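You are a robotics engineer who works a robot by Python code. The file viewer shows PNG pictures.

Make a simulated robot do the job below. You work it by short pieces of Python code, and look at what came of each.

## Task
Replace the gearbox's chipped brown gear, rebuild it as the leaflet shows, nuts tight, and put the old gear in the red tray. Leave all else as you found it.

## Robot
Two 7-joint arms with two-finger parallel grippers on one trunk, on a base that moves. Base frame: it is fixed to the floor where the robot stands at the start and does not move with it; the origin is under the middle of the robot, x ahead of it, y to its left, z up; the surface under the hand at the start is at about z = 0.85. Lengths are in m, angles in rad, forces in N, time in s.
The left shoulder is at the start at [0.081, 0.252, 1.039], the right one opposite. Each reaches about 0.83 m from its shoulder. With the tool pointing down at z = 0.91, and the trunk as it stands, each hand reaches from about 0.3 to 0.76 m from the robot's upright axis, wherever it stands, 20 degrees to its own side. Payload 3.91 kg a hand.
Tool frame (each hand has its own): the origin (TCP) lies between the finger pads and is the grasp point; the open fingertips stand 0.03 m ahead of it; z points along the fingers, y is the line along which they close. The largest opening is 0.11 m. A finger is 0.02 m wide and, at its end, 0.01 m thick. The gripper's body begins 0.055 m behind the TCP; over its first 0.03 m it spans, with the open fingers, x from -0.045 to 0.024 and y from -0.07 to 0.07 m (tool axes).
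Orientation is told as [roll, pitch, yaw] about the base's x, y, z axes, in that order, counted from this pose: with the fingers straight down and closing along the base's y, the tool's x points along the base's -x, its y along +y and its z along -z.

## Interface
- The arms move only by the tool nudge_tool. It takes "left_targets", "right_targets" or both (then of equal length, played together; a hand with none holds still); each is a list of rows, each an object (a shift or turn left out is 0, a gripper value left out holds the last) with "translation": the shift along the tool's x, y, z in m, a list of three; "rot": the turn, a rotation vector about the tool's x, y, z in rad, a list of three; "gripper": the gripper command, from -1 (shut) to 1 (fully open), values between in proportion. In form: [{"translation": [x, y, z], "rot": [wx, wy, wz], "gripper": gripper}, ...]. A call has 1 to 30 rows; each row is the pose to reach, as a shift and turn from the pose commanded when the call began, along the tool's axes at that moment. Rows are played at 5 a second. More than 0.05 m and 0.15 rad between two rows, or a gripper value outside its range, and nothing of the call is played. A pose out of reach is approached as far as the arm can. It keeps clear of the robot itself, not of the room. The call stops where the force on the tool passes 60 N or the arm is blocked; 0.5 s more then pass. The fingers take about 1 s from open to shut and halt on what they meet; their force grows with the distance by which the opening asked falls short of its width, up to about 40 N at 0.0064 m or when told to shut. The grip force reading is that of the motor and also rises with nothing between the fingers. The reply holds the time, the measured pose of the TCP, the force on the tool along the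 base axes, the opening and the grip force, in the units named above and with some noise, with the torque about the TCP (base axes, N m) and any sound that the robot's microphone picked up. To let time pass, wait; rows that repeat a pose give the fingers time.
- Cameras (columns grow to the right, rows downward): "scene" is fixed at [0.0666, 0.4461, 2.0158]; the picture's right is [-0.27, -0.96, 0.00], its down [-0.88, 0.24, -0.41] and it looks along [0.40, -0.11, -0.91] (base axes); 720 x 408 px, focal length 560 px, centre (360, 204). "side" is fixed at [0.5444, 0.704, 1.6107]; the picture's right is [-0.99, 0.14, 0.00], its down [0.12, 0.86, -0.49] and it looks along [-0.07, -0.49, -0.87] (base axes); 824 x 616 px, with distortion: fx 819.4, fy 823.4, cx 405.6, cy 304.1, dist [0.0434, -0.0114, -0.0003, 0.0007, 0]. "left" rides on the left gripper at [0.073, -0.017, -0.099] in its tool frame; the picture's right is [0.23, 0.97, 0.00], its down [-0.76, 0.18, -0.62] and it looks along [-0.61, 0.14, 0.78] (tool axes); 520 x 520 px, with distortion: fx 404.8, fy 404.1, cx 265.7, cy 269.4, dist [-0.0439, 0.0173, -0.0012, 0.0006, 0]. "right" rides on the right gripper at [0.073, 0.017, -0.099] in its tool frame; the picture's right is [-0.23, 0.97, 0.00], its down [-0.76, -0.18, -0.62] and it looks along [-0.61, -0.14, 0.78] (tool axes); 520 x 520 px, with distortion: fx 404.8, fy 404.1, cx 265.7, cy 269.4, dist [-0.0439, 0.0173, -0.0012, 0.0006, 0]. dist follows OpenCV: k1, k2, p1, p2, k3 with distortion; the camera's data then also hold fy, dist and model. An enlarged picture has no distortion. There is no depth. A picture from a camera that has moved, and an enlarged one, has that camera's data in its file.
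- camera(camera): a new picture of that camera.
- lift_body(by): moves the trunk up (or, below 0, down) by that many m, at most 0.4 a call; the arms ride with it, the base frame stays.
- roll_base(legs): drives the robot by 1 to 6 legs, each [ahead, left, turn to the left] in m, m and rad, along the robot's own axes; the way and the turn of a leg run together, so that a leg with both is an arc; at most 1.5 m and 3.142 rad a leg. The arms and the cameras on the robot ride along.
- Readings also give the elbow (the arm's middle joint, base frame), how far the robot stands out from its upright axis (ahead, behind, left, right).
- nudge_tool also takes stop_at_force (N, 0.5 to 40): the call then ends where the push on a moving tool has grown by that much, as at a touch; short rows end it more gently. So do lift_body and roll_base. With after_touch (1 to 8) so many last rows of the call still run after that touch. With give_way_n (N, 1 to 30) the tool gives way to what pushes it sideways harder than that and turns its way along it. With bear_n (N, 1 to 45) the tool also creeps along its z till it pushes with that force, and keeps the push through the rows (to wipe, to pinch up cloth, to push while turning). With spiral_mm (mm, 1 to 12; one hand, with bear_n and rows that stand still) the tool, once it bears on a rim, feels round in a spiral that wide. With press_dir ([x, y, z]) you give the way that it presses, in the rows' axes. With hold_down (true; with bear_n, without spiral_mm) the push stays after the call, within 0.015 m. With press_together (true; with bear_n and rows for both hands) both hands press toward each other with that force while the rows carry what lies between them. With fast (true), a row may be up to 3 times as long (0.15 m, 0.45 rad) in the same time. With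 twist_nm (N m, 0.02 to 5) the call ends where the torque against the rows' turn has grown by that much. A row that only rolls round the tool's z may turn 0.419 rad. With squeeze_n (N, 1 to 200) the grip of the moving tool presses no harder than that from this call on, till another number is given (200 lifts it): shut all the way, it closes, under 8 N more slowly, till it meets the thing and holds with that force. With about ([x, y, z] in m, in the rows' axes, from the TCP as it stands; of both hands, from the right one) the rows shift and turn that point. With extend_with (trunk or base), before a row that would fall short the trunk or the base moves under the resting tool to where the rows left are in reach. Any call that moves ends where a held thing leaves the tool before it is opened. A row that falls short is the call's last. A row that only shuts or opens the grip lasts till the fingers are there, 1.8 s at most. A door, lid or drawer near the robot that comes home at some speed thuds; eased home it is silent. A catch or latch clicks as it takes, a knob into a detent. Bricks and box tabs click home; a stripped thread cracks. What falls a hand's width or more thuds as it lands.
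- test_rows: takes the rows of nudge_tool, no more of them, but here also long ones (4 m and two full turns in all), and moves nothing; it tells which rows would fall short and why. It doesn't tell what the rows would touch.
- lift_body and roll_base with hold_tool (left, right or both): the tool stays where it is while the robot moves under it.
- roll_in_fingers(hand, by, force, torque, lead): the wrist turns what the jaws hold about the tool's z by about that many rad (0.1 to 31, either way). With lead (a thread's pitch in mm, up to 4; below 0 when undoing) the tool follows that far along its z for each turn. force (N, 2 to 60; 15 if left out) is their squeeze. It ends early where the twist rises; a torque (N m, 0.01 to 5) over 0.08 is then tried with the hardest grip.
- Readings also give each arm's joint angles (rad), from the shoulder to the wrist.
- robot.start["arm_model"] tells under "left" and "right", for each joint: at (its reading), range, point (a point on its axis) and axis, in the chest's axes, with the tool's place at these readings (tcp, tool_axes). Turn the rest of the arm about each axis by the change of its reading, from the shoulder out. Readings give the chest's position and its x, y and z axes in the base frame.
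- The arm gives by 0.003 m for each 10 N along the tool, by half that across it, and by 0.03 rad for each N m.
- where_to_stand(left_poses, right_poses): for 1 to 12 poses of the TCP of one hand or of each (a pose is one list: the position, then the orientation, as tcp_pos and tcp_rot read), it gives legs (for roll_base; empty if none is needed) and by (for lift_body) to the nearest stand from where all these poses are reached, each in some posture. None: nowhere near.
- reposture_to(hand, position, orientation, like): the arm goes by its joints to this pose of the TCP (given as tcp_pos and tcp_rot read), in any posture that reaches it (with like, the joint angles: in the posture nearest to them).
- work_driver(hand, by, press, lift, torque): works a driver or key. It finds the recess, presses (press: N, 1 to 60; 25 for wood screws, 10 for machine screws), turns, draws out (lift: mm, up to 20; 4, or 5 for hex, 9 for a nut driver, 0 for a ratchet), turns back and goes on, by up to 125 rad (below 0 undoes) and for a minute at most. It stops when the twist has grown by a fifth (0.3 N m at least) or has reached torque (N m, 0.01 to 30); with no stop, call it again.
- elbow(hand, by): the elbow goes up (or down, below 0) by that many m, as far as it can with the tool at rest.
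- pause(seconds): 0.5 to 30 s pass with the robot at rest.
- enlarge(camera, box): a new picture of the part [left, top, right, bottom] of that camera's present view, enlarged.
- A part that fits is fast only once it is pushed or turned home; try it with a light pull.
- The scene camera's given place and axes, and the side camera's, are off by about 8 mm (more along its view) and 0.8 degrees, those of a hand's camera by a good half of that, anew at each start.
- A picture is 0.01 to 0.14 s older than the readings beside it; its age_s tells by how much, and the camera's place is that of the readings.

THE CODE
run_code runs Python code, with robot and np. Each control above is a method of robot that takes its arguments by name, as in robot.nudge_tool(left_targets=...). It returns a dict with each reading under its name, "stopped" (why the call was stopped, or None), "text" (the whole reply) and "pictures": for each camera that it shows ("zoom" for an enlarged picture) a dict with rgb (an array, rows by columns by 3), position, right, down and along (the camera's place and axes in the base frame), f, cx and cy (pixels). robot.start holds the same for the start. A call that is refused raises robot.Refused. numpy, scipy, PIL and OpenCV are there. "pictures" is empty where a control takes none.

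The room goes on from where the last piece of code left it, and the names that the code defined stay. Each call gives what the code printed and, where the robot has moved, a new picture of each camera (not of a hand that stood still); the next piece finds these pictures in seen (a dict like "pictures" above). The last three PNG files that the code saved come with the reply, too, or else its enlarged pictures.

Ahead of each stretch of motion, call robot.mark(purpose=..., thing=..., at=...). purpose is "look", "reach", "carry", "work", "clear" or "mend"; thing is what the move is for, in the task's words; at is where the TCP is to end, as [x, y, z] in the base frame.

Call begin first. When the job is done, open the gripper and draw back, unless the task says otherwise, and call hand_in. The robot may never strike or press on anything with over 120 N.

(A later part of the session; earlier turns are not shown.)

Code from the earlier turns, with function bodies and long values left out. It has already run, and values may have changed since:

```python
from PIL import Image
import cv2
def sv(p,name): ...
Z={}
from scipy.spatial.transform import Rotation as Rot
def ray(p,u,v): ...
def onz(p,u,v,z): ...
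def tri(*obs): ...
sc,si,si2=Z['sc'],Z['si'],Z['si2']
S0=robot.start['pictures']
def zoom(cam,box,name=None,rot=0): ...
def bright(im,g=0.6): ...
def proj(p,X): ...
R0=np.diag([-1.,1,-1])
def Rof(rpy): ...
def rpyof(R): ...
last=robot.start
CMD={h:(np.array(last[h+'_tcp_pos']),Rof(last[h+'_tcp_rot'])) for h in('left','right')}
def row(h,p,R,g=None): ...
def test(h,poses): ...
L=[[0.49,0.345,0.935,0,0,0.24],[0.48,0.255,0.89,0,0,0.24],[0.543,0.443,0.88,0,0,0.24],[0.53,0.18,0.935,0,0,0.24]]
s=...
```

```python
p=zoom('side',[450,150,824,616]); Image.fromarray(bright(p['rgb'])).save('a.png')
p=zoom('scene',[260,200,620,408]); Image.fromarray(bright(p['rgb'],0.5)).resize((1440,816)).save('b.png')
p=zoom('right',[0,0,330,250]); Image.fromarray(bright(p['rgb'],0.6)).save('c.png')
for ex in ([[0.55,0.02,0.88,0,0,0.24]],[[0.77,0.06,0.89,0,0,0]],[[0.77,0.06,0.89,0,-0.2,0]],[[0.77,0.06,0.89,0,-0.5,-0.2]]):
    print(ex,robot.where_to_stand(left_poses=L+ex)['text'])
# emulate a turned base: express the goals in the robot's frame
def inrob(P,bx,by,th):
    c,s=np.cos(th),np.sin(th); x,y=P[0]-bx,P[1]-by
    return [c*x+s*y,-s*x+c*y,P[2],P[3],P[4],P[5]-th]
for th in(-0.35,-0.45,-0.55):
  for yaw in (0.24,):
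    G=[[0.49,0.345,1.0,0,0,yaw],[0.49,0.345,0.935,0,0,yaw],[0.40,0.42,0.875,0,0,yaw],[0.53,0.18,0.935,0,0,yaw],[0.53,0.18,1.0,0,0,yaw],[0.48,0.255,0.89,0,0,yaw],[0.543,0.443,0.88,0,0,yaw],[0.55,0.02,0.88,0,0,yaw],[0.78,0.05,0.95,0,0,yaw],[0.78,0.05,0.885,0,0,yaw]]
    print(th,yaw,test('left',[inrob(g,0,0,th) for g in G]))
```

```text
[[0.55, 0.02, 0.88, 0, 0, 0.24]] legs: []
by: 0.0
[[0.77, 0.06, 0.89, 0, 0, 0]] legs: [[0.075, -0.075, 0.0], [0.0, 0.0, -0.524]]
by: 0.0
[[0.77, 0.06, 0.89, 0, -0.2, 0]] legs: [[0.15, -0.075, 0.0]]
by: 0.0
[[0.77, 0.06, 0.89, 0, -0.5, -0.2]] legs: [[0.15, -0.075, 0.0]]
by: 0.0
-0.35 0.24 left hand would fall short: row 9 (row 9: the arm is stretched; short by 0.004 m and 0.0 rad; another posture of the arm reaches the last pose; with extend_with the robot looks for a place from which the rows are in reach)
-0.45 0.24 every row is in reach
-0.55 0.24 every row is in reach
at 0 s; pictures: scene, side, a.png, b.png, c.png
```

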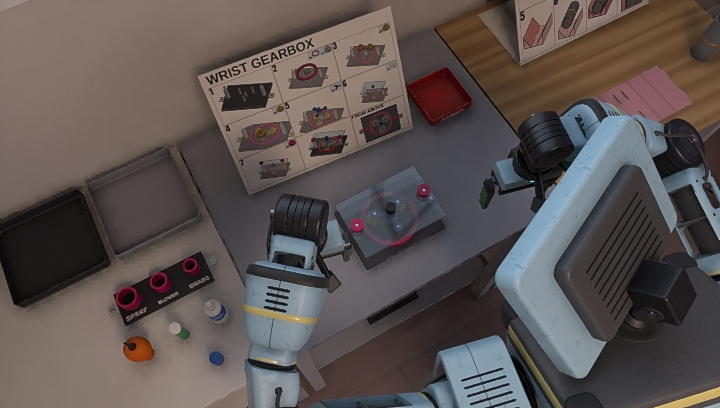

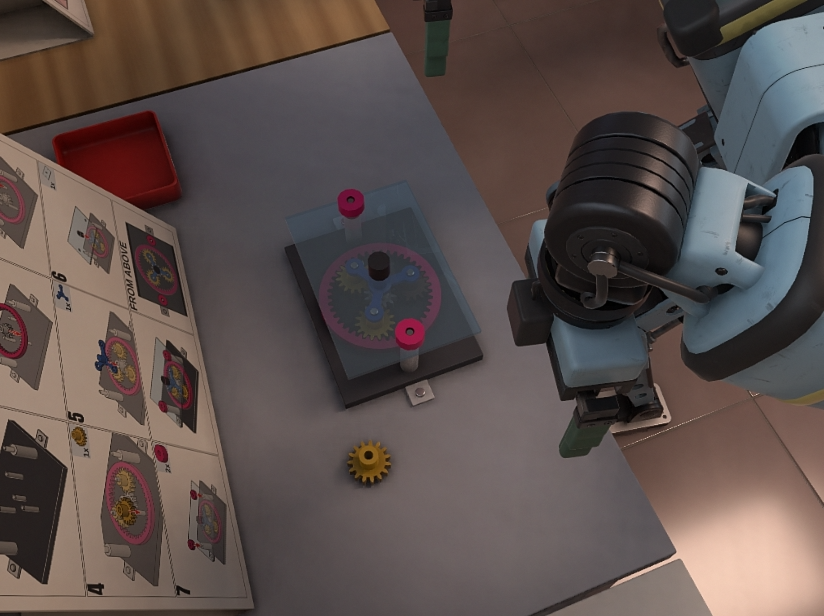

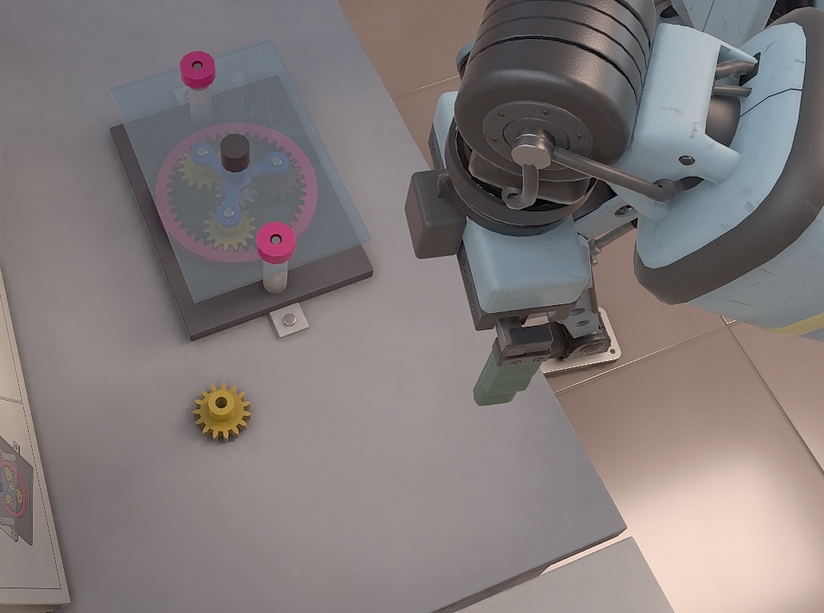

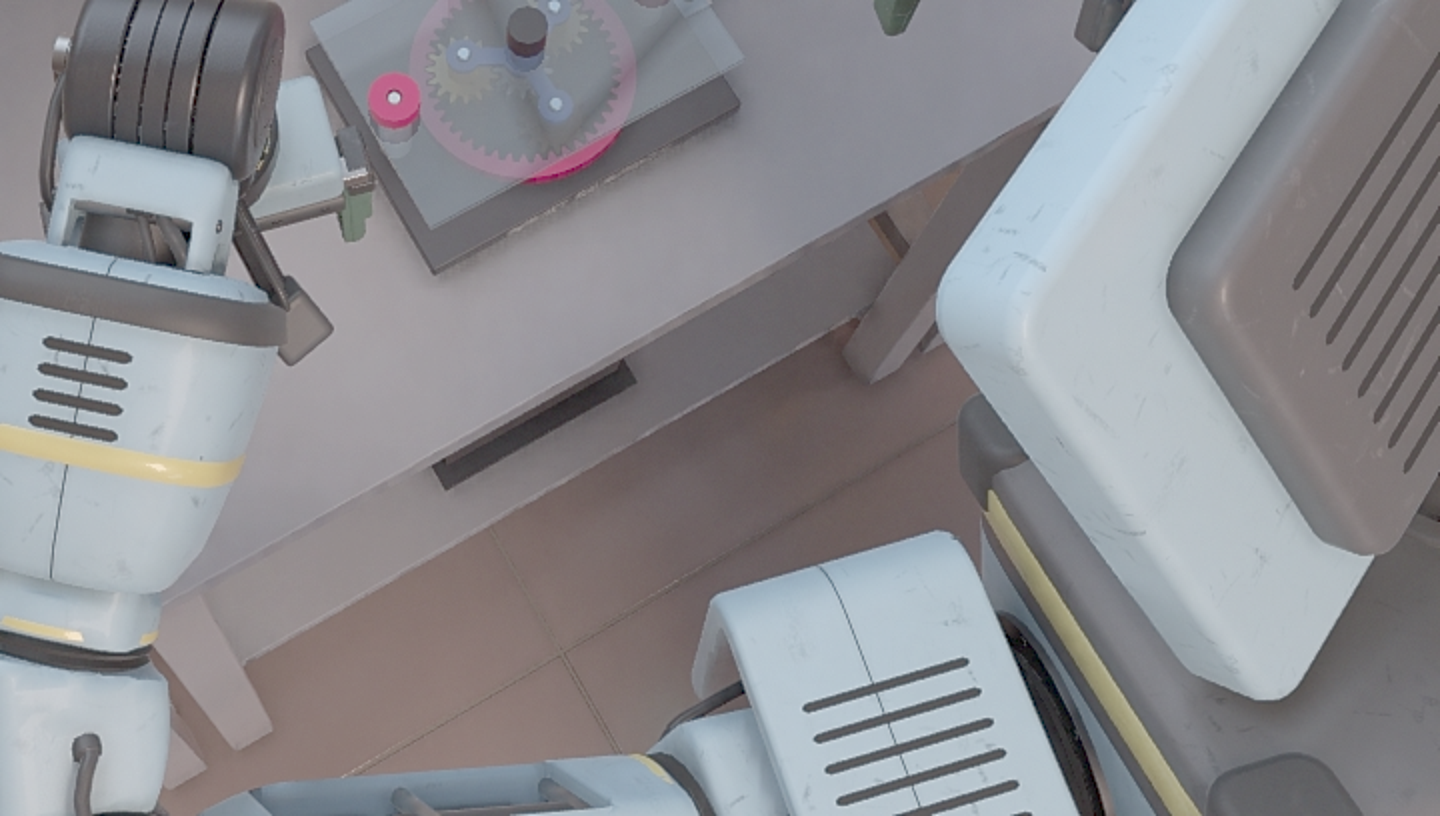

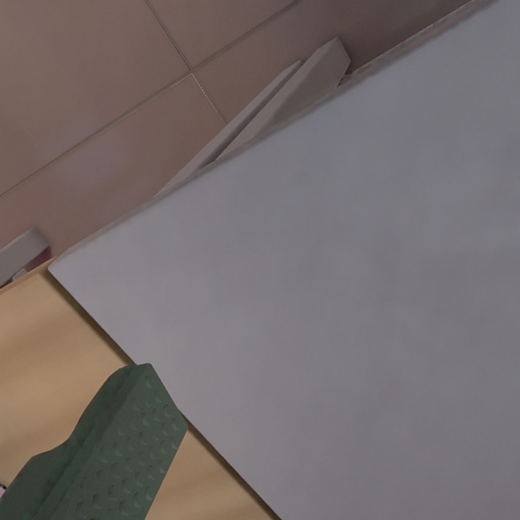

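```python
def show(r,h='left'):
    print('t',r['time_s'],'stopped:',r['stopped'],'| pos',r[h+'_tcp_pos'],'rot',r[h+'_tcp_rot'],'F',r[h+'_contact_force'],'M',r[h+'_moment'],'w',r[h+'_gripper_width'],'g',r[h+'_grasp_force'])
Z['l0g']=zoom('left',[175,200,262,287])
Z['l0b']=zoom('left',[70,50,200,180])
Z['l0c']=zoom('left',[90,200,177,287])
Image.fromarray(bright(np.hstack([Z[k]['rgb'] for k in('l0g','l0b','l0c')]))).save('a.png')
robot.mark(purpose='reach',thing='right nut of the gearbox',at=[0.561,0.21,1.066])
last=robot.roll_base(legs=[[0,0,-0.5]]); print(last['text'])
```

```text
time_s: 1.7
left_tcp_pos: [0.5626, 0.2071, 1.0658]
left_tcp_rot: [0.002, 0.002, -0.501]
left_contact_force: [0.1, -0.2, 0.4]
left_moment: [0.01, 0.05, 0.0]
left_gripper_width: 0.1098
left_grasp_force: 0.0
left_joint angles: [0.452, 1.895, 0.572, 1.864, 2.019, -1.866, 0.478]
left_elbow: [0.3765, 0.4344, 1.1561]
right_tcp_pos: [0.3986, -0.1671, 1.045]
right_tcp_rot: [0.001, 0.002, -0.502]
right_contact_force: [0.3, -0.7, -0.4]
right_moment: [0.05, -0.03, 0.03]
right_gripper_width: 0.11
right_grasp_force: 0.0
right_joint angles: [2.306, 0.017, -1.131, 1.552, 1.726, -2.009, 1.6]
right_elbow: [0.2481, -0.4005, 1.1]
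trunk travel left (down, up): [-0.3, 0.214]
robot x, y, heading: [-0.0003, 0.0016, -0.503]
stands out: [0.49, 0.315, 0.636, 0.318]
chest position: [0.0565, -0.0323, 1.0496]
chest axes: [[0.7298, -0.4008, -0.5538], [0.4815, 0.8764, 0.0003], [0.4853, -0.2669, 0.8326]]
at 2 s; pictures: scene, right, left, side, a.png
```

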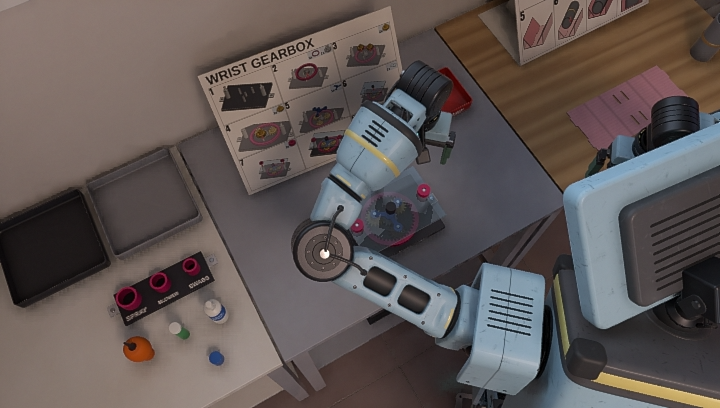

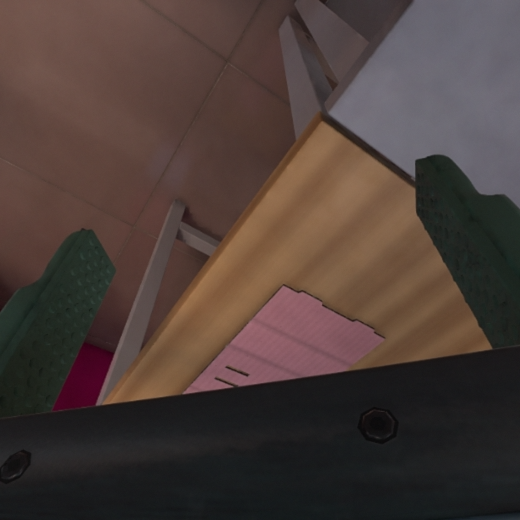

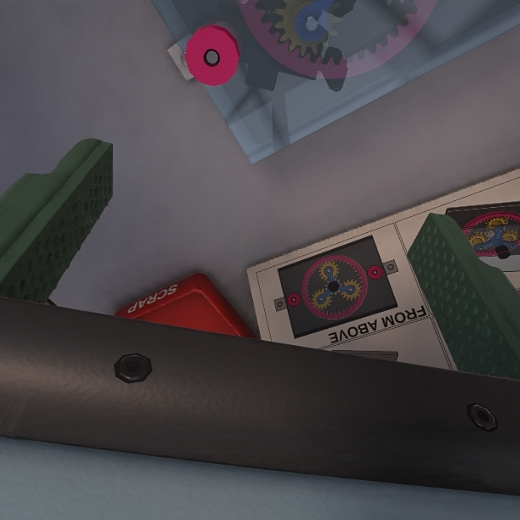

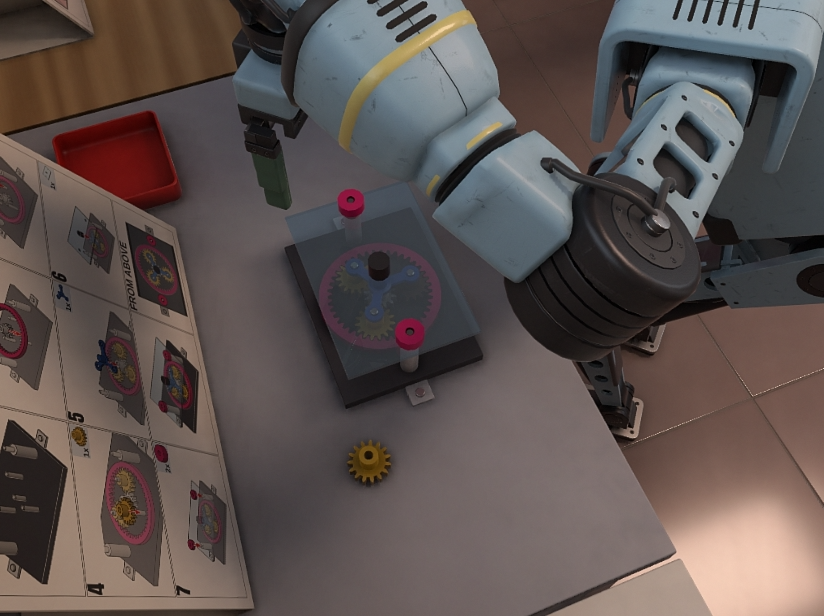

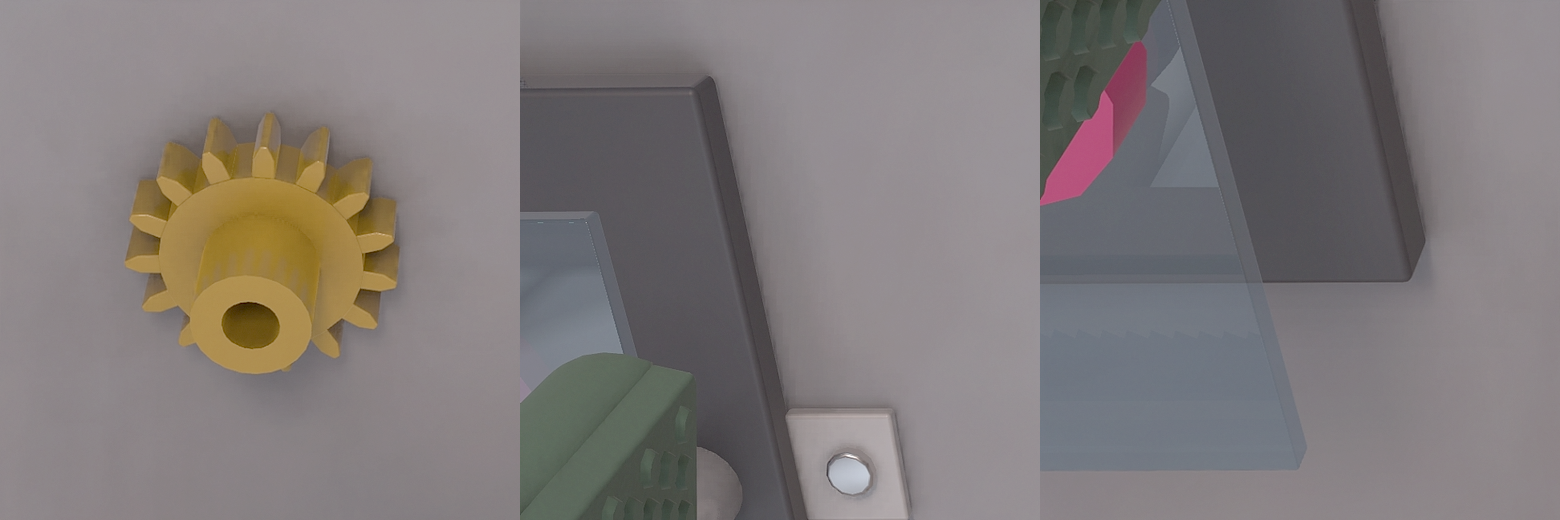

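```python
Z['l1a']=zoom('left',[165,0,339,174])
Z['l1n']=zoom('left',[168,12,255,99])
Z['l1b']=zoom('left',[230,200,420,390])
Image.fromarray(bright(np.hstack([Z[k]['rgb'] for k in('l1a','l1n','l1b')]))).save('a.png')
Z['s1']=zoom('side',[276,165,414,268]); Z['s2']=zoom('side',[350,295,488,398])
Image.fromarray(bright(np.hstack([Z[k]['rgb'] for k in('s1','s2')]))).save('b.png')
Z['s3']=zoom('side',[190,110,328,213]); Z['s4']=zoom('side',[90,215,228,318])
Image.fromarray(bright(np.hstack([Z[k]['rgb'] for k in('s3','s4')]))).save('c.png')
for k in('l1a','l1n','l1b'): print(Z[k]['position'],Z[k]['along'],Z[k]['right'])
for i in range(3):
    r=robot.camera(camera='left'); p=r['pictures']['left']; print(p['position'],p['along'],r.keys())
print(seen['left']['position'],seen['left']['along'])
```

```text
[0.4908 0.2275 1.1664] [ 0.6007 -0.1651 -0.7823] [0.2689 0.9631 0.0033]
[0.4908 0.2275 1.1664] [ 0.6007 -0.1651 -0.7823] [0.2689 0.9631 0.0033]
[0.4908 0.2275 1.1664] [ 0.6007 -0.1651 -0.7823] [0.2689 0.9631 0.0033]
[0.4908 0.2275 1.1664] [ 0.6007 -0.1651 -0.7823] dict_keys(['stopped', 'text', 'taken', 'pictures'])
[0.4908 0.2275 1.1664] [ 0.6007 -0.1651 -0.7823] dict_keys(['stopped', 'text', 'taken', 'pictures'])
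[0.4908 0.2275 1.1664] [ 0.6007 -0.1651 -0.7823] dict_keys(['stopped', 'text', 'taken', 'pictures'])
[0.4908 0.2275 1.1664] [ 0.6007 -0.1651 -0.7823]
at 2 s; pictures: a.png, b.png, c.png
```

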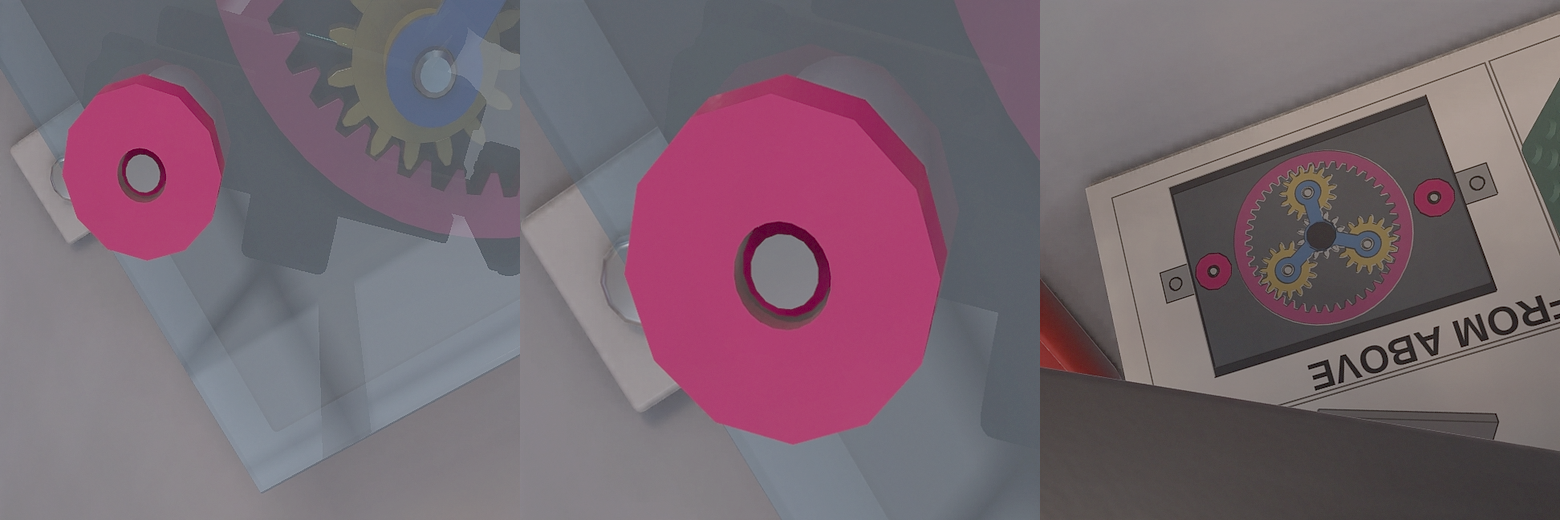

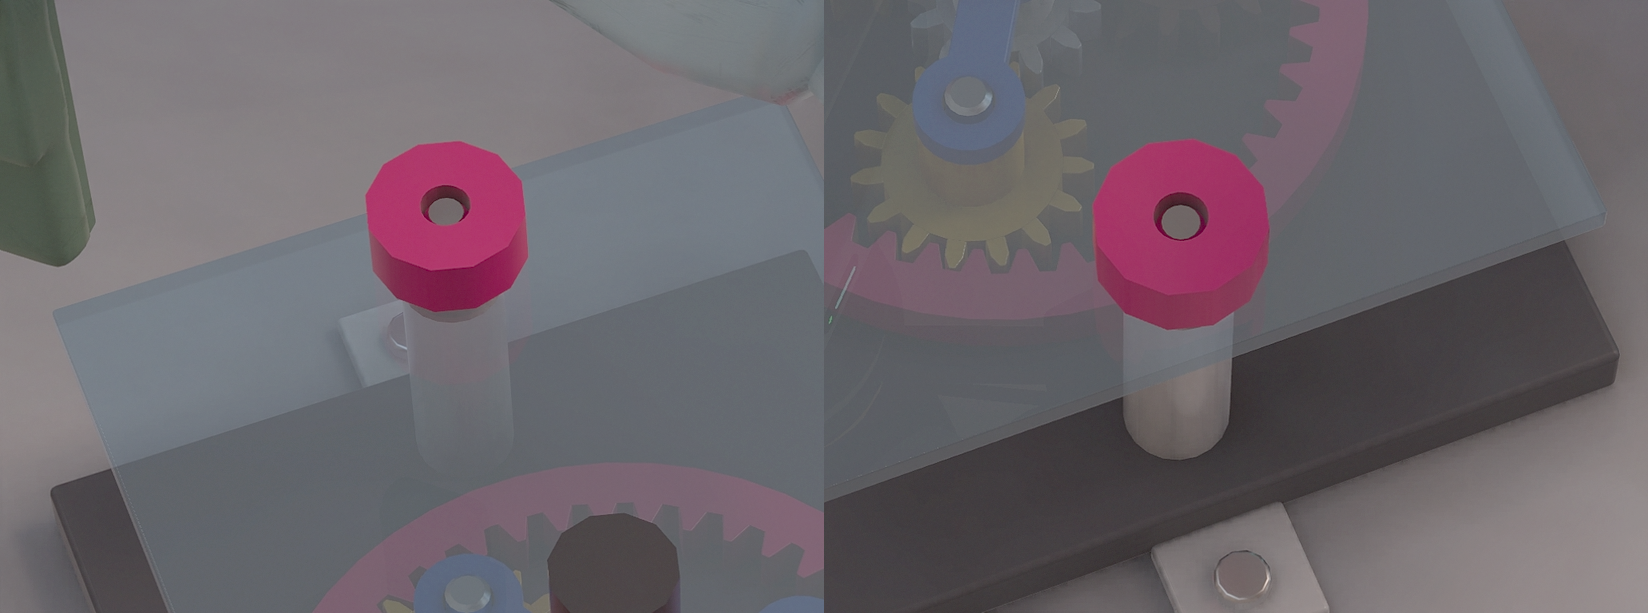

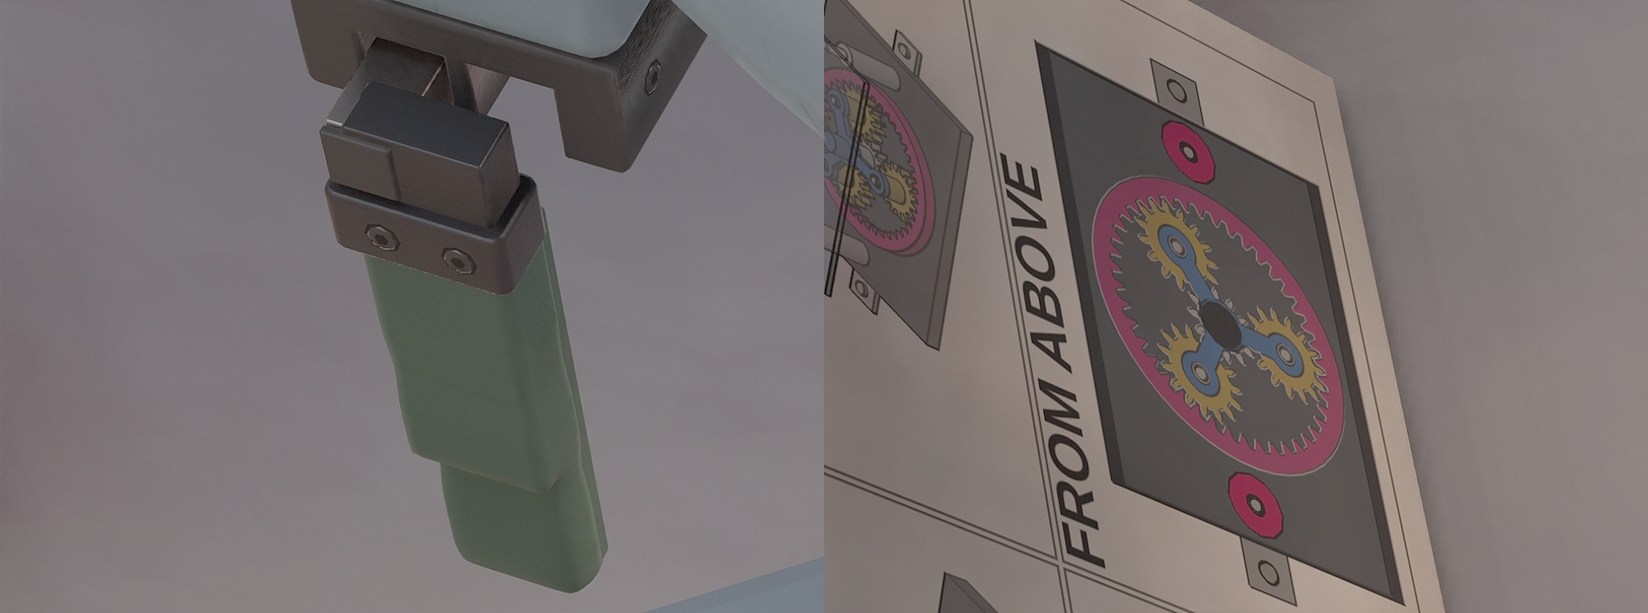

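```python
PAR={}   # name -> [value, prior mean, prior sigma]
def par(n,v,s): 
    v=np.atleast_1d(np.array(v,float)); PAR[n]=[v.copy(),v.copy(),np.ones_like(v)*s]
for c,(a,b) in dict(scene=(.008,.014),side=(.008,.014),left=(.004,.007),right=(.004,.007)).items():
    par('cp_'+c,[0,0,0],np.array([a,a,1.5*a])); par('cr_'+c,[0,0,0],b)
ST={}
def station(n,r,h='left',sp=.0003,sr=.0012):
    ST[n]=(np.array(r[h+'_tcp_pos']),Rof(r[h+'_tcp_rot']),r[h+'_gripper_width']); par('sp_'+n,[0,0,0],sp); par('sr_'+n,[0,0,0],sr)
def rv(v): return cv2.Rodrigues(np.array(v,float))[0]
def toolpose(V,n):
    p,R,w=ST[n]; return p+V['sp_'+n],rv(V['sr_'+n])@R,w
def fix(p,V=None):
    if V is None: V={k:v[0] for k,v in PAR.items()}
    c=p['cam']; R=np.stack([p['right'],p['down'],p['along']],1); o=p['position']+R@V['cp_'+c]; R=R@rv(V['cr_'+c])
    n=p.get('st')
    if n and c in('left','right'):
        D=rv(V['sr_'+n]); t=ST[n][0]; o=t+V['sp_'+n]+D@(o-t); R=D@R
    q=dict(p); q.update(position=o,right=R[:,0],down=R[:,1],along=R[:,2]); return q
par('gb',[.51,.262,.24],1); par('zb',.85,1)
for n,v in dict(du=.084,zstud=.07,rp=.03375,zpin=.035,bu=.101,bv=.076,cu=.1,cv=.069,zc=.055,zknob=.076,ubolt=.115,zbolt=-.003,zhub=.018,znut=.072).items(): par(n,v,.02)
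par('cov',[0,0,0],np.array([.001,.001,.01])); par('pang',0,.05); par('ng',[.543,.443],1)
par('pad',[.01,0,.03],np.array([.001,.0003,.0007])); par('scr',[.006,.015,-.035],.02)
def G(V,v,u,z):
    x,y,a=V['gb']; c,s=np.cos(a),np.sin(a); v,u,z=[float(np.ravel(t)[0]) for t in(v,u,z)]
    return np.array([x+c*v-s*u,y+s*v+c*u,V['zb'][0]+z])
def COV(V,v,u,z):
    dv,du,a=V['cov']; v,u=[float(np.ravel(t)[0]) for t in(v,u)]; return G(V,v+dv-a*u,u+du+a*v,z)
def PIN(V,a,z=None): a=np.radians(a)+V['pang'][0]; return G(V,V['rp']*np.cos(a),V['rp']*np.sin(a),V['zpin'] if z is None else z)
PT={'studL':lambda V:G(V,0,V['du'],V['zstud']),'studR':lambda V:G(V,0,-V['du'],V['zstud']),
 'nutL':lambda V:G(V,0,V['du'],V['znut']),'nutR':lambda V:G(V,0,-V['du'],V['znut']),
 'pinA':lambda V:PIN(V,60),'pinB':lambda V:PIN(V,-60),'pinC':lambda V:PIN(V,180),'knob':lambda V:COV(V,0,0,V['zknob']),
 'boltL':lambda V:G(V,0,V['ubolt'],V['zbolt']),'boltR':lambda V:G(V,0,-V['ubolt'],V['zbolt']),
 'newhub':lambda V:np.r_[V['ng'],V['zb']+V['zhub']]}
for i,(a,b) in enumerate([(1,1),(1,-1),(-1,-1),(-1,1)],1):
    PT['b%d'%i]=lambda V,a=a,b=b:G(V,a*V['bv'],b*V['bu'],0)
    PT['cov%d'%i]=lambda V,a=a,b=b:COV(V,a*V['cv'],b*V['cu'],V['zc'])
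def free(n,x0): par('X'+n,x0,1); PT[n]=lambda V:V['X'+n]
def padpt(st,sx,sy):
    def f(V):
        p,R,w=toolpose(V,st); a,d,L=V['pad']; return p+R@np.array([sx*a,sy*(w/2+d),L])
    return f
def scrpt(st,sx,sy=1):
    def f(V):
        p,R,w=toolpose(V,st); a,d,L=V['scr']; return p+R@np.array([sx*a,sy*(w/2+d),L])
    return f
OBS=[]
def ob(k,pt,u,v,s=1.5): OBS.append((k,pt,np.array([u,v],float),s))
def solve(verbose=True,thr=2.5):
    names=list(PAR); sz=np.cumsum([0]+[len(PAR[n][0]) for n in names])
    m=np.concatenate([PAR[n][1] for n in names]); sg=np.concatenate([PAR[n][2] for n in names])
    def un(x): return {n:x[sz[i]:sz[i+1]] for i,n in enumerate(names)}
    def res(x):
        V=un(x); C={k:fix(Z[k],V) for k in {o[0] for o in OBS}}
        return np.concatenate([(proj(C[k],(PT[pt] if isinstance(pt,str) else pt)(V))[0]-uv)/s for k,pt,uv,s in OBS]+[(x-m)/sg])
    x=np.concatenate([PAR[n][0] for n in names])
    for it in range(6):
        r0=res(x); J=np.stack([(res(x+1e-6*e)-r0)/1e-6 for e in np.eye(len(x))],1)
        w=np.ones(len(r0))
        if it>1: w[:2*len(OBS)]=1/np.sqrt(np.maximum(1,np.abs(r0[:2*len(OBS)])/2))
        dx=np.linalg.lstsq(J*w[:,None],-r0*w,rcond=None)[0]; x=x+dx
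        if it>1 and np.abs(dx).max()<2e-5: break
    global V,SD
    V=un(x); SD=un(np.sqrt(np.diag(np.linalg.inv(J.T@J))))
    for n in names: PAR[n][0]=V[n].copy()
    r0=res(x); print('rms',np.sqrt(np.mean(r0[:2*len(OBS)]**2)))
    for i,(k,pt,uv,s) in enumerate(OBS):
        if np.abs(r0[2*i:2*i+2]).max()>thr: print(' outlier',i,k,pt if isinstance(pt,str) else 'fn',uv,r0[2*i:2*i+2]*s)
    if verbose:
        for n in names: print(n,V[n],'+-',SD[n])
station('L0',robot.start); station('R0',robot.start,'right'); station('L1',last)
for k in('l','f3','f4','l0g','l0b','l0c'): Z[k]['st']='L0'
for k in('l1a','l1n','l1b'): Z[k]['st']='L1'
Z['r']['st']='R0'
for n,a,b in [('studL',(450,461),(472.5,397)),('studR',(926,213),(327,74)),('knob',(691,328),(397,222)),('pinA',(575,380),(385,346)),('pinB',(740,294),(336,232)),('pinC',(742,471),(473.5,250)),
  ('cov1',(298,324),None),('cov2',(851,42),(165,117)),('cov3',(1085,389),(464,25)),('cov4',(517,695),(650,396)),
  ('b1',(290,376),(314,577)),('b2',(831,99),(164,189)),('b3',(1077,470),(477,91)),('b4',(523,770),(654,453)),('boltR',(982,271),None)]:
    ob('sc',n,a[0]/2,a[1]/2,.8)
    if b: ob('si2',n,*b,1.2)
for n,uv in dict(pinA=(386,397.5),pinB=(299,195),pinC=(544.5,227.5),knob=(406.5,178),studL=(542.5,491)).items(): ob('si',n,*uv,1)
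ob('si3','newhub',317,416.5,1); ob('si3','boltL',545,138,1)
for n,uv in dict(studR=(446,212),nutR=(445,205.5),cov2=(53,312),b2=(51,487),b3=(806,249),pinB=(467,592)).items(): ob('s1',n,*uv,1.2)
for n,uv in dict(studL=(1181,222),nutL=(1181,216),pinA=(968,94),cov4=(1607,211),b4=(1618,351),boltL=(1243,573)).items(): ob('s2',n,uv[0]-824,uv[1],1.2)
ob('l0g','newhub',251,325); ob('l0b','b4',695-520,89,2); ob('l0b','cov4',588-520,219,2); ob('l0b','boltL',849-520,476); ob('l0c','b1',1410-1040,281,3); ob('l0c','cov1',1299-1040,469,2)
ob('l1n','studR',784-520,271); ob('l1n','nutR',782.5-520,275); ob('l1a','pinB',435.5,74); ob('l1a','cov2',262,492); ob('l1a','b2',279,433,2.5)
ob('r','b3',212,202,3); ob('r','cov3',309,305,2)
for n,a,b in [('k1',(1169,188),(1318,186)),('k2',(1427,96),(1404,605)),('k3',(1496,286),(1111,482)),('k4',(1215,376),(1034,40)),('k5',(1213.5,271.5),(1188.5,152)),('k6',(1434,197.5),(1256,505))]:
    x0,_=tri((Z['l1b'],a[0]-1040,a[1]),(Z['s4'],b[0]-824,b[1])); free(n,x0); ob('l1b',n,a[0]-1040,a[1],1); ob('s4',n,b[0]-824,b[1],1.5)
ob('f3',padpt('L0',1,-1),214,136,4); ob('f3',padpt('L0',-1,-1),215,344,4); ob('f4',padpt('L0',1,1),197,92,4); ob('f4',padpt('L0',-1,1),105,259,4)
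ob('f1',scrpt('L0',-1),366,271,2); ob('f1',scrpt('L0',1),466,257,2); ob('s3',scrpt('L1',-1),381,239,2); ob('s3',scrpt('L1',1),458,262,2)
ob('f2',scrpt('R0',-1),1204-824,103,2); ob('f2',scrpt('R0',1),1276-824,98,2)
solve()
for n in('studL','studR','nutR','knob','pinC','newhub'): print(n,PT[n](V))
```

```text
rms 0.5633315879459622
cp_scene [ 0.002  -0.0003 -0.0062] +- [0.0041 0.0041 0.0029]
cr_scene [-0.0102 -0.0079  0.0033] +- [0.0033 0.0034 0.0019]
cp_side [-0.0001 -0.0034 -0.0008] +- [0.0009 0.0015 0.002 ]
cr_side [ 0.0034  0.0028 -0.0038] +- [0.0019 0.0012 0.0011]
cp_left [-0.0019  0.0033  0.0047] +- [0.0005 0.0006 0.0009]
cr_left [ 0.0095 -0.0096 -0.0057] +- [0.0026 0.003  0.0019]
cp_right [-0.0004 -0.0026  0.0036] +- [0.0025 0.002  0.0041]
cr_right [0.0006 0.001  0.0007] +- [0.0061 0.0063 0.0066]
gb [0.5077 0.2641 0.2407] +- [0.0003 0.0005 0.0012]
zb [0.8586] +- [0.0014]
du [0.0825] +- [0.0002]
zstud [0.0696] +- [0.0005]
rp [0.034] +- [0.0001]
zpin [0.0339] +- [0.0003]
bu [0.0999] +- [0.0002]
bv [0.0749] +- [0.0002]
cu [0.0985] +- [0.0002]
cv [0.0681] +- [0.0002]
zc [0.0538] +- [0.0004]
zknob [0.0745] +- [0.0006]
ubolt [0.1124] +- [0.0003]
zbolt [-0.0046] +- [0.0005]
zhub [0.014] +- [0.0006]
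znut [0.0714] +- [0.0005]
cov [-0.0001  0.0001  0.0001] +- [0.0001 0.0002 0.0013]
pang [-0.0009] +- [0.0027]
ng [0.54   0.4386] +- [0.0005 0.0006]
pad [0.0097 0.0003 0.03  ] +- [0.0002 0.0002 0.0007]
scr [ 0.0055  0.0167 -0.05  ] +- [0.0001 0.0007 0.0013]
sp_L0 [ 0.0002 -0.      0.    ] +- [0.0003 0.0003 0.0003]
sr_L0 [-0.0008 -0.0003  0.0003] +- [0.0011 0.0011 0.0011]
sp_R0 [ 0.0001 -0.0002  0.0002] +- [0.0003 0.0003 0.0003]
sr_R0 [ 0.0005  0.0001 -0.0002] +- [0.0012 0.0012 0.0012]
sp_L1 [-0.0003  0.0002 -0.0002] +- [0.0003 0.0003 0.0003]
sr_L1 [ 0.0003  0.0005 -0.0005] +- [0.0011 0.0011 0.0011]
Xk1 [0.7251 0.1689 0.8608] +- [0.0008 0.0009 0.0016]
Xk2 [0.7098 0.2602 0.8618] +- [0.0007 0.0008 0.0015]
Xk3 [0.7438 0.2652 0.92  ] +- [0.0008 0.0007 0.0013]
Xk4 [0.759  0.1744 0.9206] +- [0.0008 0.0008 0.0015]
Xk5 [0.7406 0.1798 0.891 ] +- [0.0008 0.0008 0.0015]
Xk6 [0.7281 0.2545 0.8912] +- [0.0007 0.0007 0.0014]
studL [0.488  0.3442 0.9282]
studR [0.5273 0.184  0.9282]
nutR [0.5273 0.184  0.93  ]
knob [0.5076 0.2642 0.9331]
pinC [0.4747 0.256  0.8925]
newhub [0.54   0.4386 0.8727]
at 2 s; pictures: none, as the robot has not moved
```

```python
q=fix(Z['l1n']); c=PT['nutR'](V)
A=[]
for u,v in [(793,444),(869,424),(926,355),(939,264),(913,172),(848,110),(768,94),(638,186),(626,273),(652,360),(716,423)]:
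    d=onz(q,u-520,v,c[2])-c; A.append(np.arctan2(d[1],d[0])); print(round(np.linalg.norm(d),4),round(np.degrees(A[-1])%30,1),end='; ')
vang=np.angle(np.exp(12j*np.array(A)).mean())/12; print('vertex',vang)
def flatyaw(vang,near): 
    y=vang+np.pi/12; return y+np.round((near-y)/(np.pi/6))*np.pi/6
def gcmd(w): return float(np.clip(w/0.055-1,-1,1))
def cur(h='left'): return np.array(last[h+'_tcp_pos']),Rof(last[h+'_tcp_rot'])
def plan(wps,yaw=None,w=None,speed=0.16,wspan=(0,1),rspan=(0,1),hold=1,rnd=0.02,h='left',rpy=None):
    p0,Rc=cur(h); CMD[h]=(p0,Rc)
    R1=Rof(rpy) if rpy is not None else (Rc if yaw is None else Rof([0,0,yaw]))
    P=[p0]+[np.array(x,float) for x in wps]; pts=[P[0]]
    for i in range(1,len(P)-1):
        a,b,c=P[i-1],P[i],P[i+1]; la,lc=np.linalg.norm(a-b),np.linalg.norm(c-b)
        s=b+(a-b)/la*min(rnd,la/2); e=b+(c-b)/lc*min(rnd,lc/2)
        for t in np.linspace(0,1,9): pts.append((1-t)**2*s+2*t*(1-t)*b+t*t*e)
    pts.append(P[-1]); pts=np.array(pts); S=np.r_[0,np.cumsum(np.linalg.norm(np.diff(pts,axis=0),axis=1))]
    rvec=Rot.from_matrix(Rc.T@R1).as_rotvec()
    n=int(max(2,np.ceil(1.5*S[-1]/(speed*0.2)),np.ceil(1.5*np.linalg.norm(rvec)/0.135/(rspan[1]-rspan[0]))))
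    n=min(n,30-hold); rows=[]; w0=last[h+'_gripper_width']
    for i in range(1,n+1):
        t=i/n; s=3*t*t-2*t**3
        p=np.array([np.interp(s*S[-1],S,pts[:,k]) for k in range(3)])
        fr=np.clip((s-rspan[0])/(rspan[1]-rspan[0]),0,1); g=None
        if w is not None and s>wspan[0]: g=gcmd(w0+(w-w0)*np.clip((s-wspan[0])/(wspan[1]-wspan[0]),0,1))
        rows.append(row(h,p,Rc@rv(rvec*fr),g))
    return rows+[rows[-1]]*hold
def play(rows,h='left',**kw):
    global last
    last=robot.nudge_tool(**{h+'_targets':rows},**kw); show(last,h)
    for l in last['text'].split('\n'):
        if not l.startswith(('time_s','left_','right_','trunk','robot x','stands','chest')): print('  >',l)
    return last
yR=flatyaw(vang,-0.3); print('yaw',yR)
nR=PT['studR'](V)
robot.mark(purpose='reach',thing='right nut',at=[nR[0],nR[1],0.946])
play(plan([[nR[0],nR[1],1.0],[nR[0],nR[1],0.972]],yaw=yR,w=0.044))
def around(cam,X,half,st=None,key=None):
    p=robot.camera(camera=cam)['pictures'][cam]; p['cam']=cam
    u,v=proj(fix(p),X)[0]; H,W=p['rgb'].shape[:2]; hx=half; hy=half*H/W
    u=np.clip(u,hx,W-hx); v=np.clip(v,hy,H-hy)
    z=zoom(cam,[u-hx,v-hy,u+hx,v+hy])
    if st: z['st']=st
    if key: Z[key]=z
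    return z
def over(p,pts=(),g=0.6,scale=1):
    im=np.ascontiguousarray(bright(p['rgb'],g)); q=fix(p)
    if scale!=1: im=cv2.resize(im,None,fx=scale,fy=scale,interpolation=cv2.INTER_CUBIC)
    for X in pts:
        if isinstance(X,str): X=PT[X](V)
        for u,v in proj(q,X)*scale:
            if abs(u)<5000 and abs(v)<5000: cv2.circle(im,(int(round(u*16)),int(round(v*16))),24,(0,255,0),-1,cv2.LINE_AA,4)
    return im
def circ(c,r,n=24,a0=0): a=a0+np.arange(n)*2*np.pi/n; return np.array(c)+r*np.stack([np.cos(a),np.sin(a),0*a],1)
def cat(ims,name):
    H=max(i.shape[0] for i in ims); Image.fromarray(np.hstack([np.pad(i,((0,H-i.shape[0]),(0,0),(0,0))) for i in ims])).save(name)
station('L2',last)
cat([over(around('left',nR,87,'L2','l2'),['nutR']),over(around('side',nR+[0,0,.02],69,key='s5'),['nutR'])],'a.png')
```

```text
0.0143 13.5; 0.0143 13.7; 0.0142 16.7; 0.0142 17.9; 0.0146 18.1; 0.0145 16.6; 0.014 14.7; 0.0141 14.3; 0.0141 13.8; 0.0144 13.5; 0.0144 14.0; vertex -0.25942380597757353
yaw -0.5212231937767229
t 3.0 stopped: None | pos [0.5278, 0.1871, 0.9718] rot [-0.002, -0.001, -0.52] F [-0.3, -0.1, 0.3] M [0.01, 0.03, -0.02] w 0.044 g 0.0
  > left joints allow a turn about the tool's z of: [3.665, -2.793]
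at 3 s; pictures: scene, left, side, a.png
```

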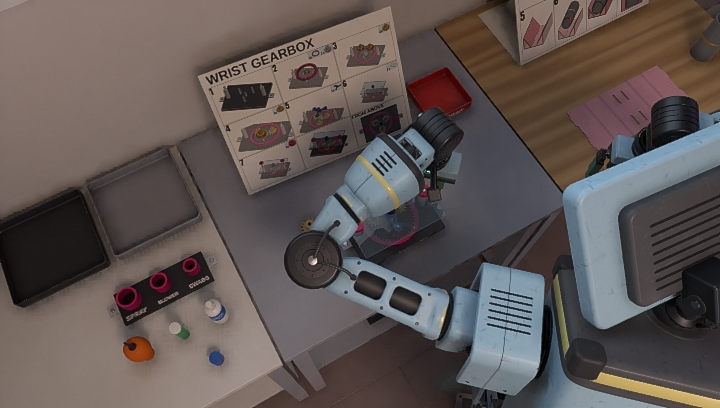

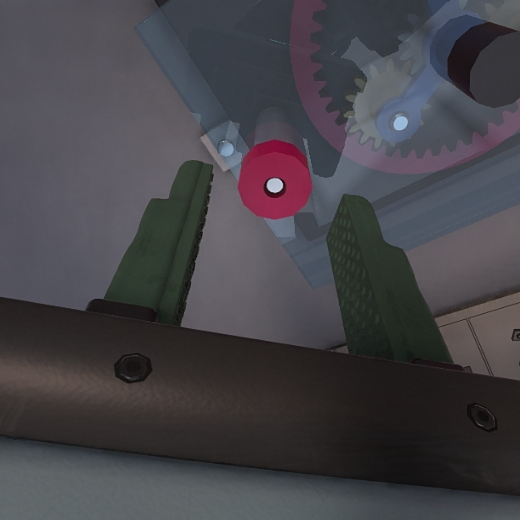

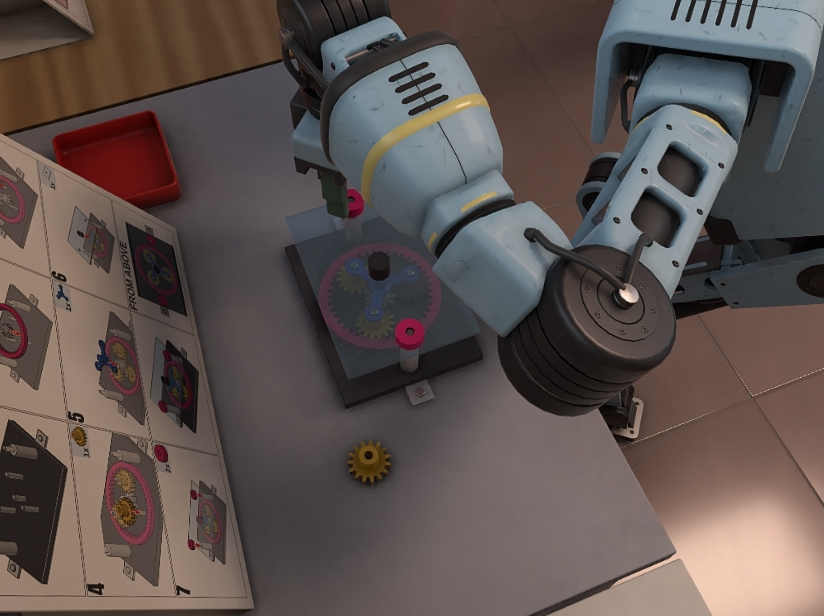

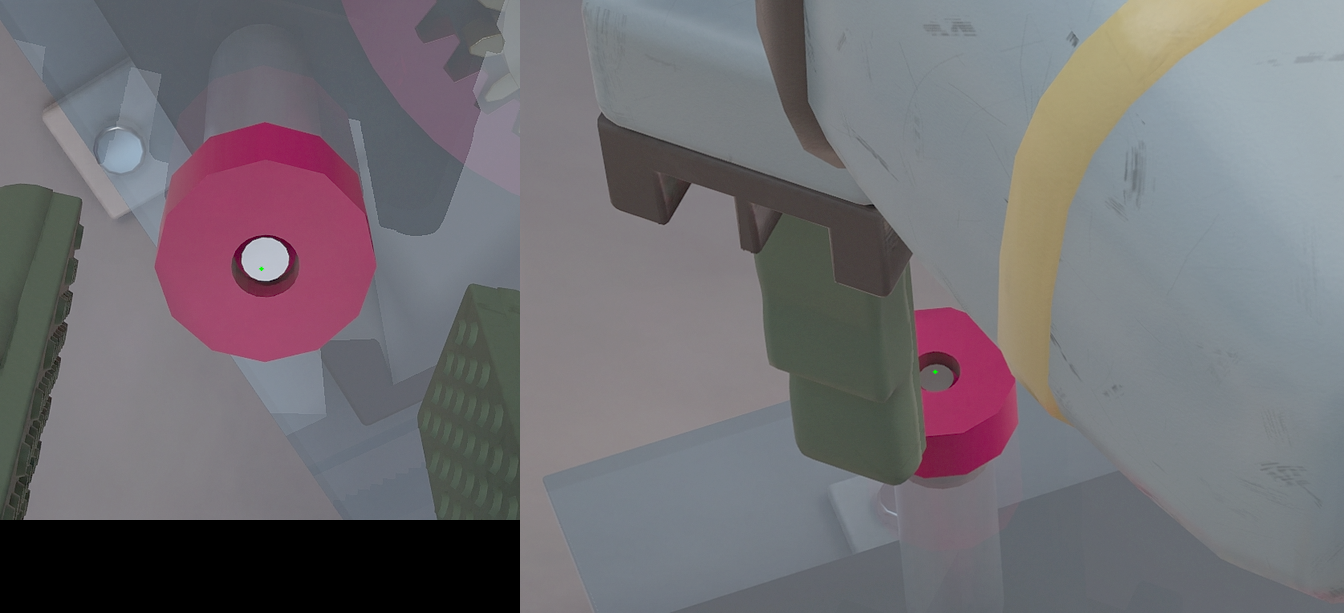

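```python
ob('l2','studR',265.3,259,1); ob('l2','nutR',265.3,265.5,1); ob('l2','boltR',119,151,1)
around('left',PT['pinB'](V),44,'L2','l2b'); around('left',PT['knob'](V),60,'L2','l2k')
Z['l2f']=zoom('left',[180,130,380,330]); Z['l2f']['st']='L2'
cat([over(Z['l2b'],['pinB']),over(Z['l2k'],['knob',circ(PT['knob'](V),0.011)]),over(Z['l2f'],['cov2']+[padpt('L2',a,b)(V) for a in(-1,1) for b in(-1,1)])],'a.png')
print(last['text'])
```

```text
Traceback (most recent call last):
  File "code12", line 4, in <module>
    cat([over(Z['l2b'],['pinB']),over(Z['l2k'],['knob',circ(PT['knob'](V),0.011)]),over(Z['l2f'],['cov2']+[padpt('L2',a,b)(V) for a in(-1,1) for b in(-1,1)])],'a.png')
                                                                                                           ~~~~~~~~~~~~~~~^^^
  File "code10", line 40, in f
    p,R,w=toolpose(V,st); a,d,L=V['pad']; return p+R@np.array([sx*a,sy*(w/2+d),L])
          ~~~~~~~~^^^^^^
  File "code10", line 11, in toolpose
    p,R,w=ST[n]; return p+V['sp_'+n],rv(V['sr_'+n])@R,w
                          ~^^^^^^^^^
KeyError: 'sp_L2'
at 3 s; pictures: 068_zoom.png, 070_zoom.png, 071_zoom.png
```

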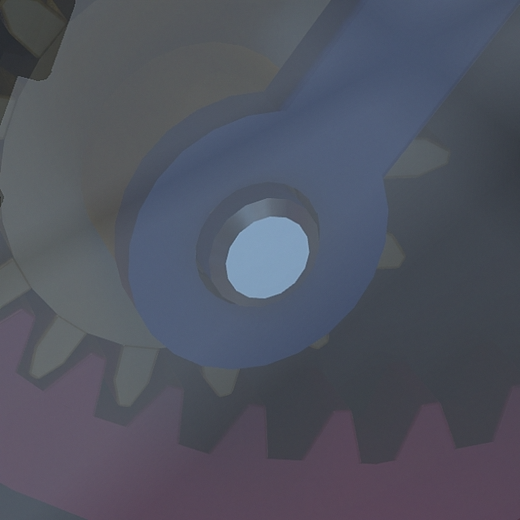

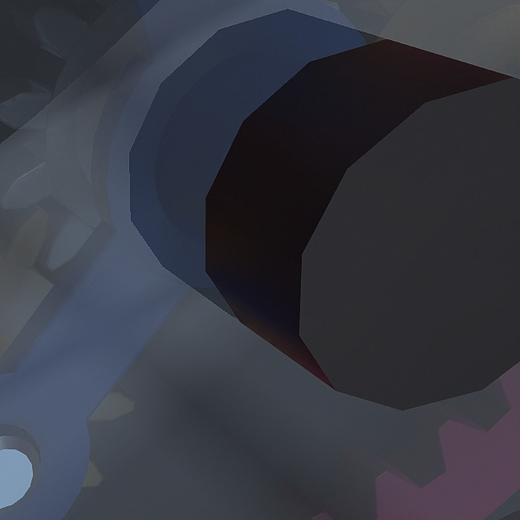

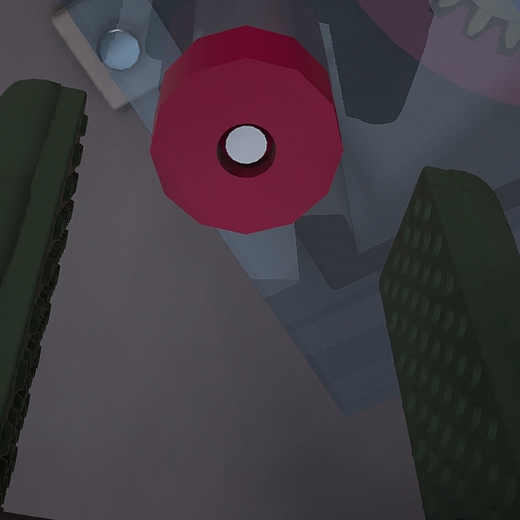

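```python
def station(n,r,h='left',sp=.0003,sr=.0012):
    ST[n]=(np.array(r[h+'_tcp_pos']),Rof(r[h+'_tcp_rot']),r[h+'_gripper_width']); par('sp_'+n,[0,0,0],sp); par('sr_'+n,[0,0,0],sr)
    V['sp_'+n]=np.zeros(3); V['sr_'+n]=np.zeros(3)
ob('l2b','pinB',267.5,257,1.5); ob('l2f','cov2',346,416,1.5)
ob('l2f',padpt('L2',1,-1),87,92,2); ob('l2f',padpt('L2',1,1),426,166,2); ob('l2f',padpt('L2',-1,1),379,284,2)
solve(False)
def rep():
    for n in('gb','zb','du','zstud','znut','zc','zknob','zpin','zhub','cp_left','cr_left','pad'): print(n,V[n],'+-',SD[n])
    for n in('studL','studR','knob','pinC','newhub'): print(n,PT[n](V))
rep(); print(V['sp_L2'],V['sr_L2'])
q=fix(Z['l2']); c=PT['nutR'](V); a=onz(q,266,160,c[2]); print(a-c)
for dz in(.011,.012,.013): print(dz,proj(q,a-[0,0,dz]))
q=fix(Z['l2k']); c=PT['knob'](V)
for uv in[(425,102),(347,169),(302,255),(300,335),(335,390),(402,410),(483,389)]:
    d=onz(q,*uv,c[2])-c; print(round(np.linalg.norm(d),4),round(np.degrees(np.arctan2(d[1],d[0]))%30,1),end='; ')
print(last['text'])
```

```text
rms 1.2473409530728516
 outlier 74 f4 fn [197.  92.] [-21.3269   1.815 ]
 outlier 75 f4 fn [105. 259.] [-21.5265   2.8014]
 outlier 87 l2f fn [87. 92.] [22.9847  0.1397]
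 outlier 89 l2f fn [379. 284.] [ 5.2721 -4.1304]
gb [0.5075 0.2659 0.2401] +- [0.0003 0.0003 0.0011]
zb [0.8595] +- [0.0011]
du [0.0825] +- [0.0002]
zstud [0.0697] +- [0.0004]
znut [0.0715] +- [0.0004]
zc [0.0539] +- [0.0004]
zknob [0.0747] +- [0.0006]
zpin [0.0341] +- [0.0003]
zhub [0.0141] +- [0.0006]
cp_left [-0.0011  0.0025  0.0038] +- [0.0003 0.0005 0.0008]
cr_left [ 0.0053 -0.0062 -0.0066] +- [0.0018 0.0019 0.0015]
pad [ 0.0098 -0.0001  0.03  ] +- [0.0001 0.0002 0.0007]
studL [0.4879 0.346  0.9292]
studR [0.5271 0.1858 0.9292]
knob [0.5074 0.2659 0.9342]
pinC [0.4745 0.2578 0.8936]
newhub [0.5399 0.4406 0.8735]
[ 0.0004 -0.0003 -0.    ] [ 0.0002 -0.0008  0.0007]
[-0.0134  0.0039  0.    ]
0.011 [[265.5631 126.1412]]
0.012 [[265.5253 123.2452]]
0.013 [[265.4879 120.3787]]
0.0112 14.0; 0.0112 13.8; 0.0112 13.8; 0.0111 13.6; 0.0111 12.6; 0.011 13.1; 0.0109 13.8; time_s: 3.0
left_tcp_pos: [0.5278, 0.1871, 0.9718]
left_tcp_rot: [-0.002, -0.001, -0.52]
left_contact_force: [-0.3, -0.1, 0.3]
left_moment: [0.01, 0.03, -0.02]
left_gripper_width: 0.044
left_grasp_force: 0.0
left_joint angles: [0.435, 1.728, 0.475, 2.152, 1.883, -1.744, 0.639]
left_elbow: [0.38, 0.4508, 1.0986]
right_tcp_pos: [0.3989, -0.1649, 1.0457]
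right_tcp_rot: [-0.001, 0.002, -0.502]
right_contact_force: [0.6, 0.1, 0.7]
right_moment: [-0.03, -0.02, 0.01]
right_gripper_width: 0.11
right_grasp_force: 0.0
right_joint angles: [2.306, 0.017, -1.133, 1.55, 1.726, -2.011, 1.6]
right_elbow: [0.2481, -0.4005, 1.1]
left joints allow a turn about the tool's z of: [3.665, -2.793]
trunk travel left (down, up): [-0.3, 0.214]
robot x, y, heading: [-0.0003, 0.0016, -0.503]
stands out: [0.49, 0.316, 0.651, 0.318]
chest position: [0.0564, -0.032, 1.0496]
chest axes: [[0.7301, -0.4006, -0.5536], [0.4811, 0.8767, 0.0], [0.4853, -0.2664, 0.8328]]
at 3 s; pictures: none, as the robot has not moved
```

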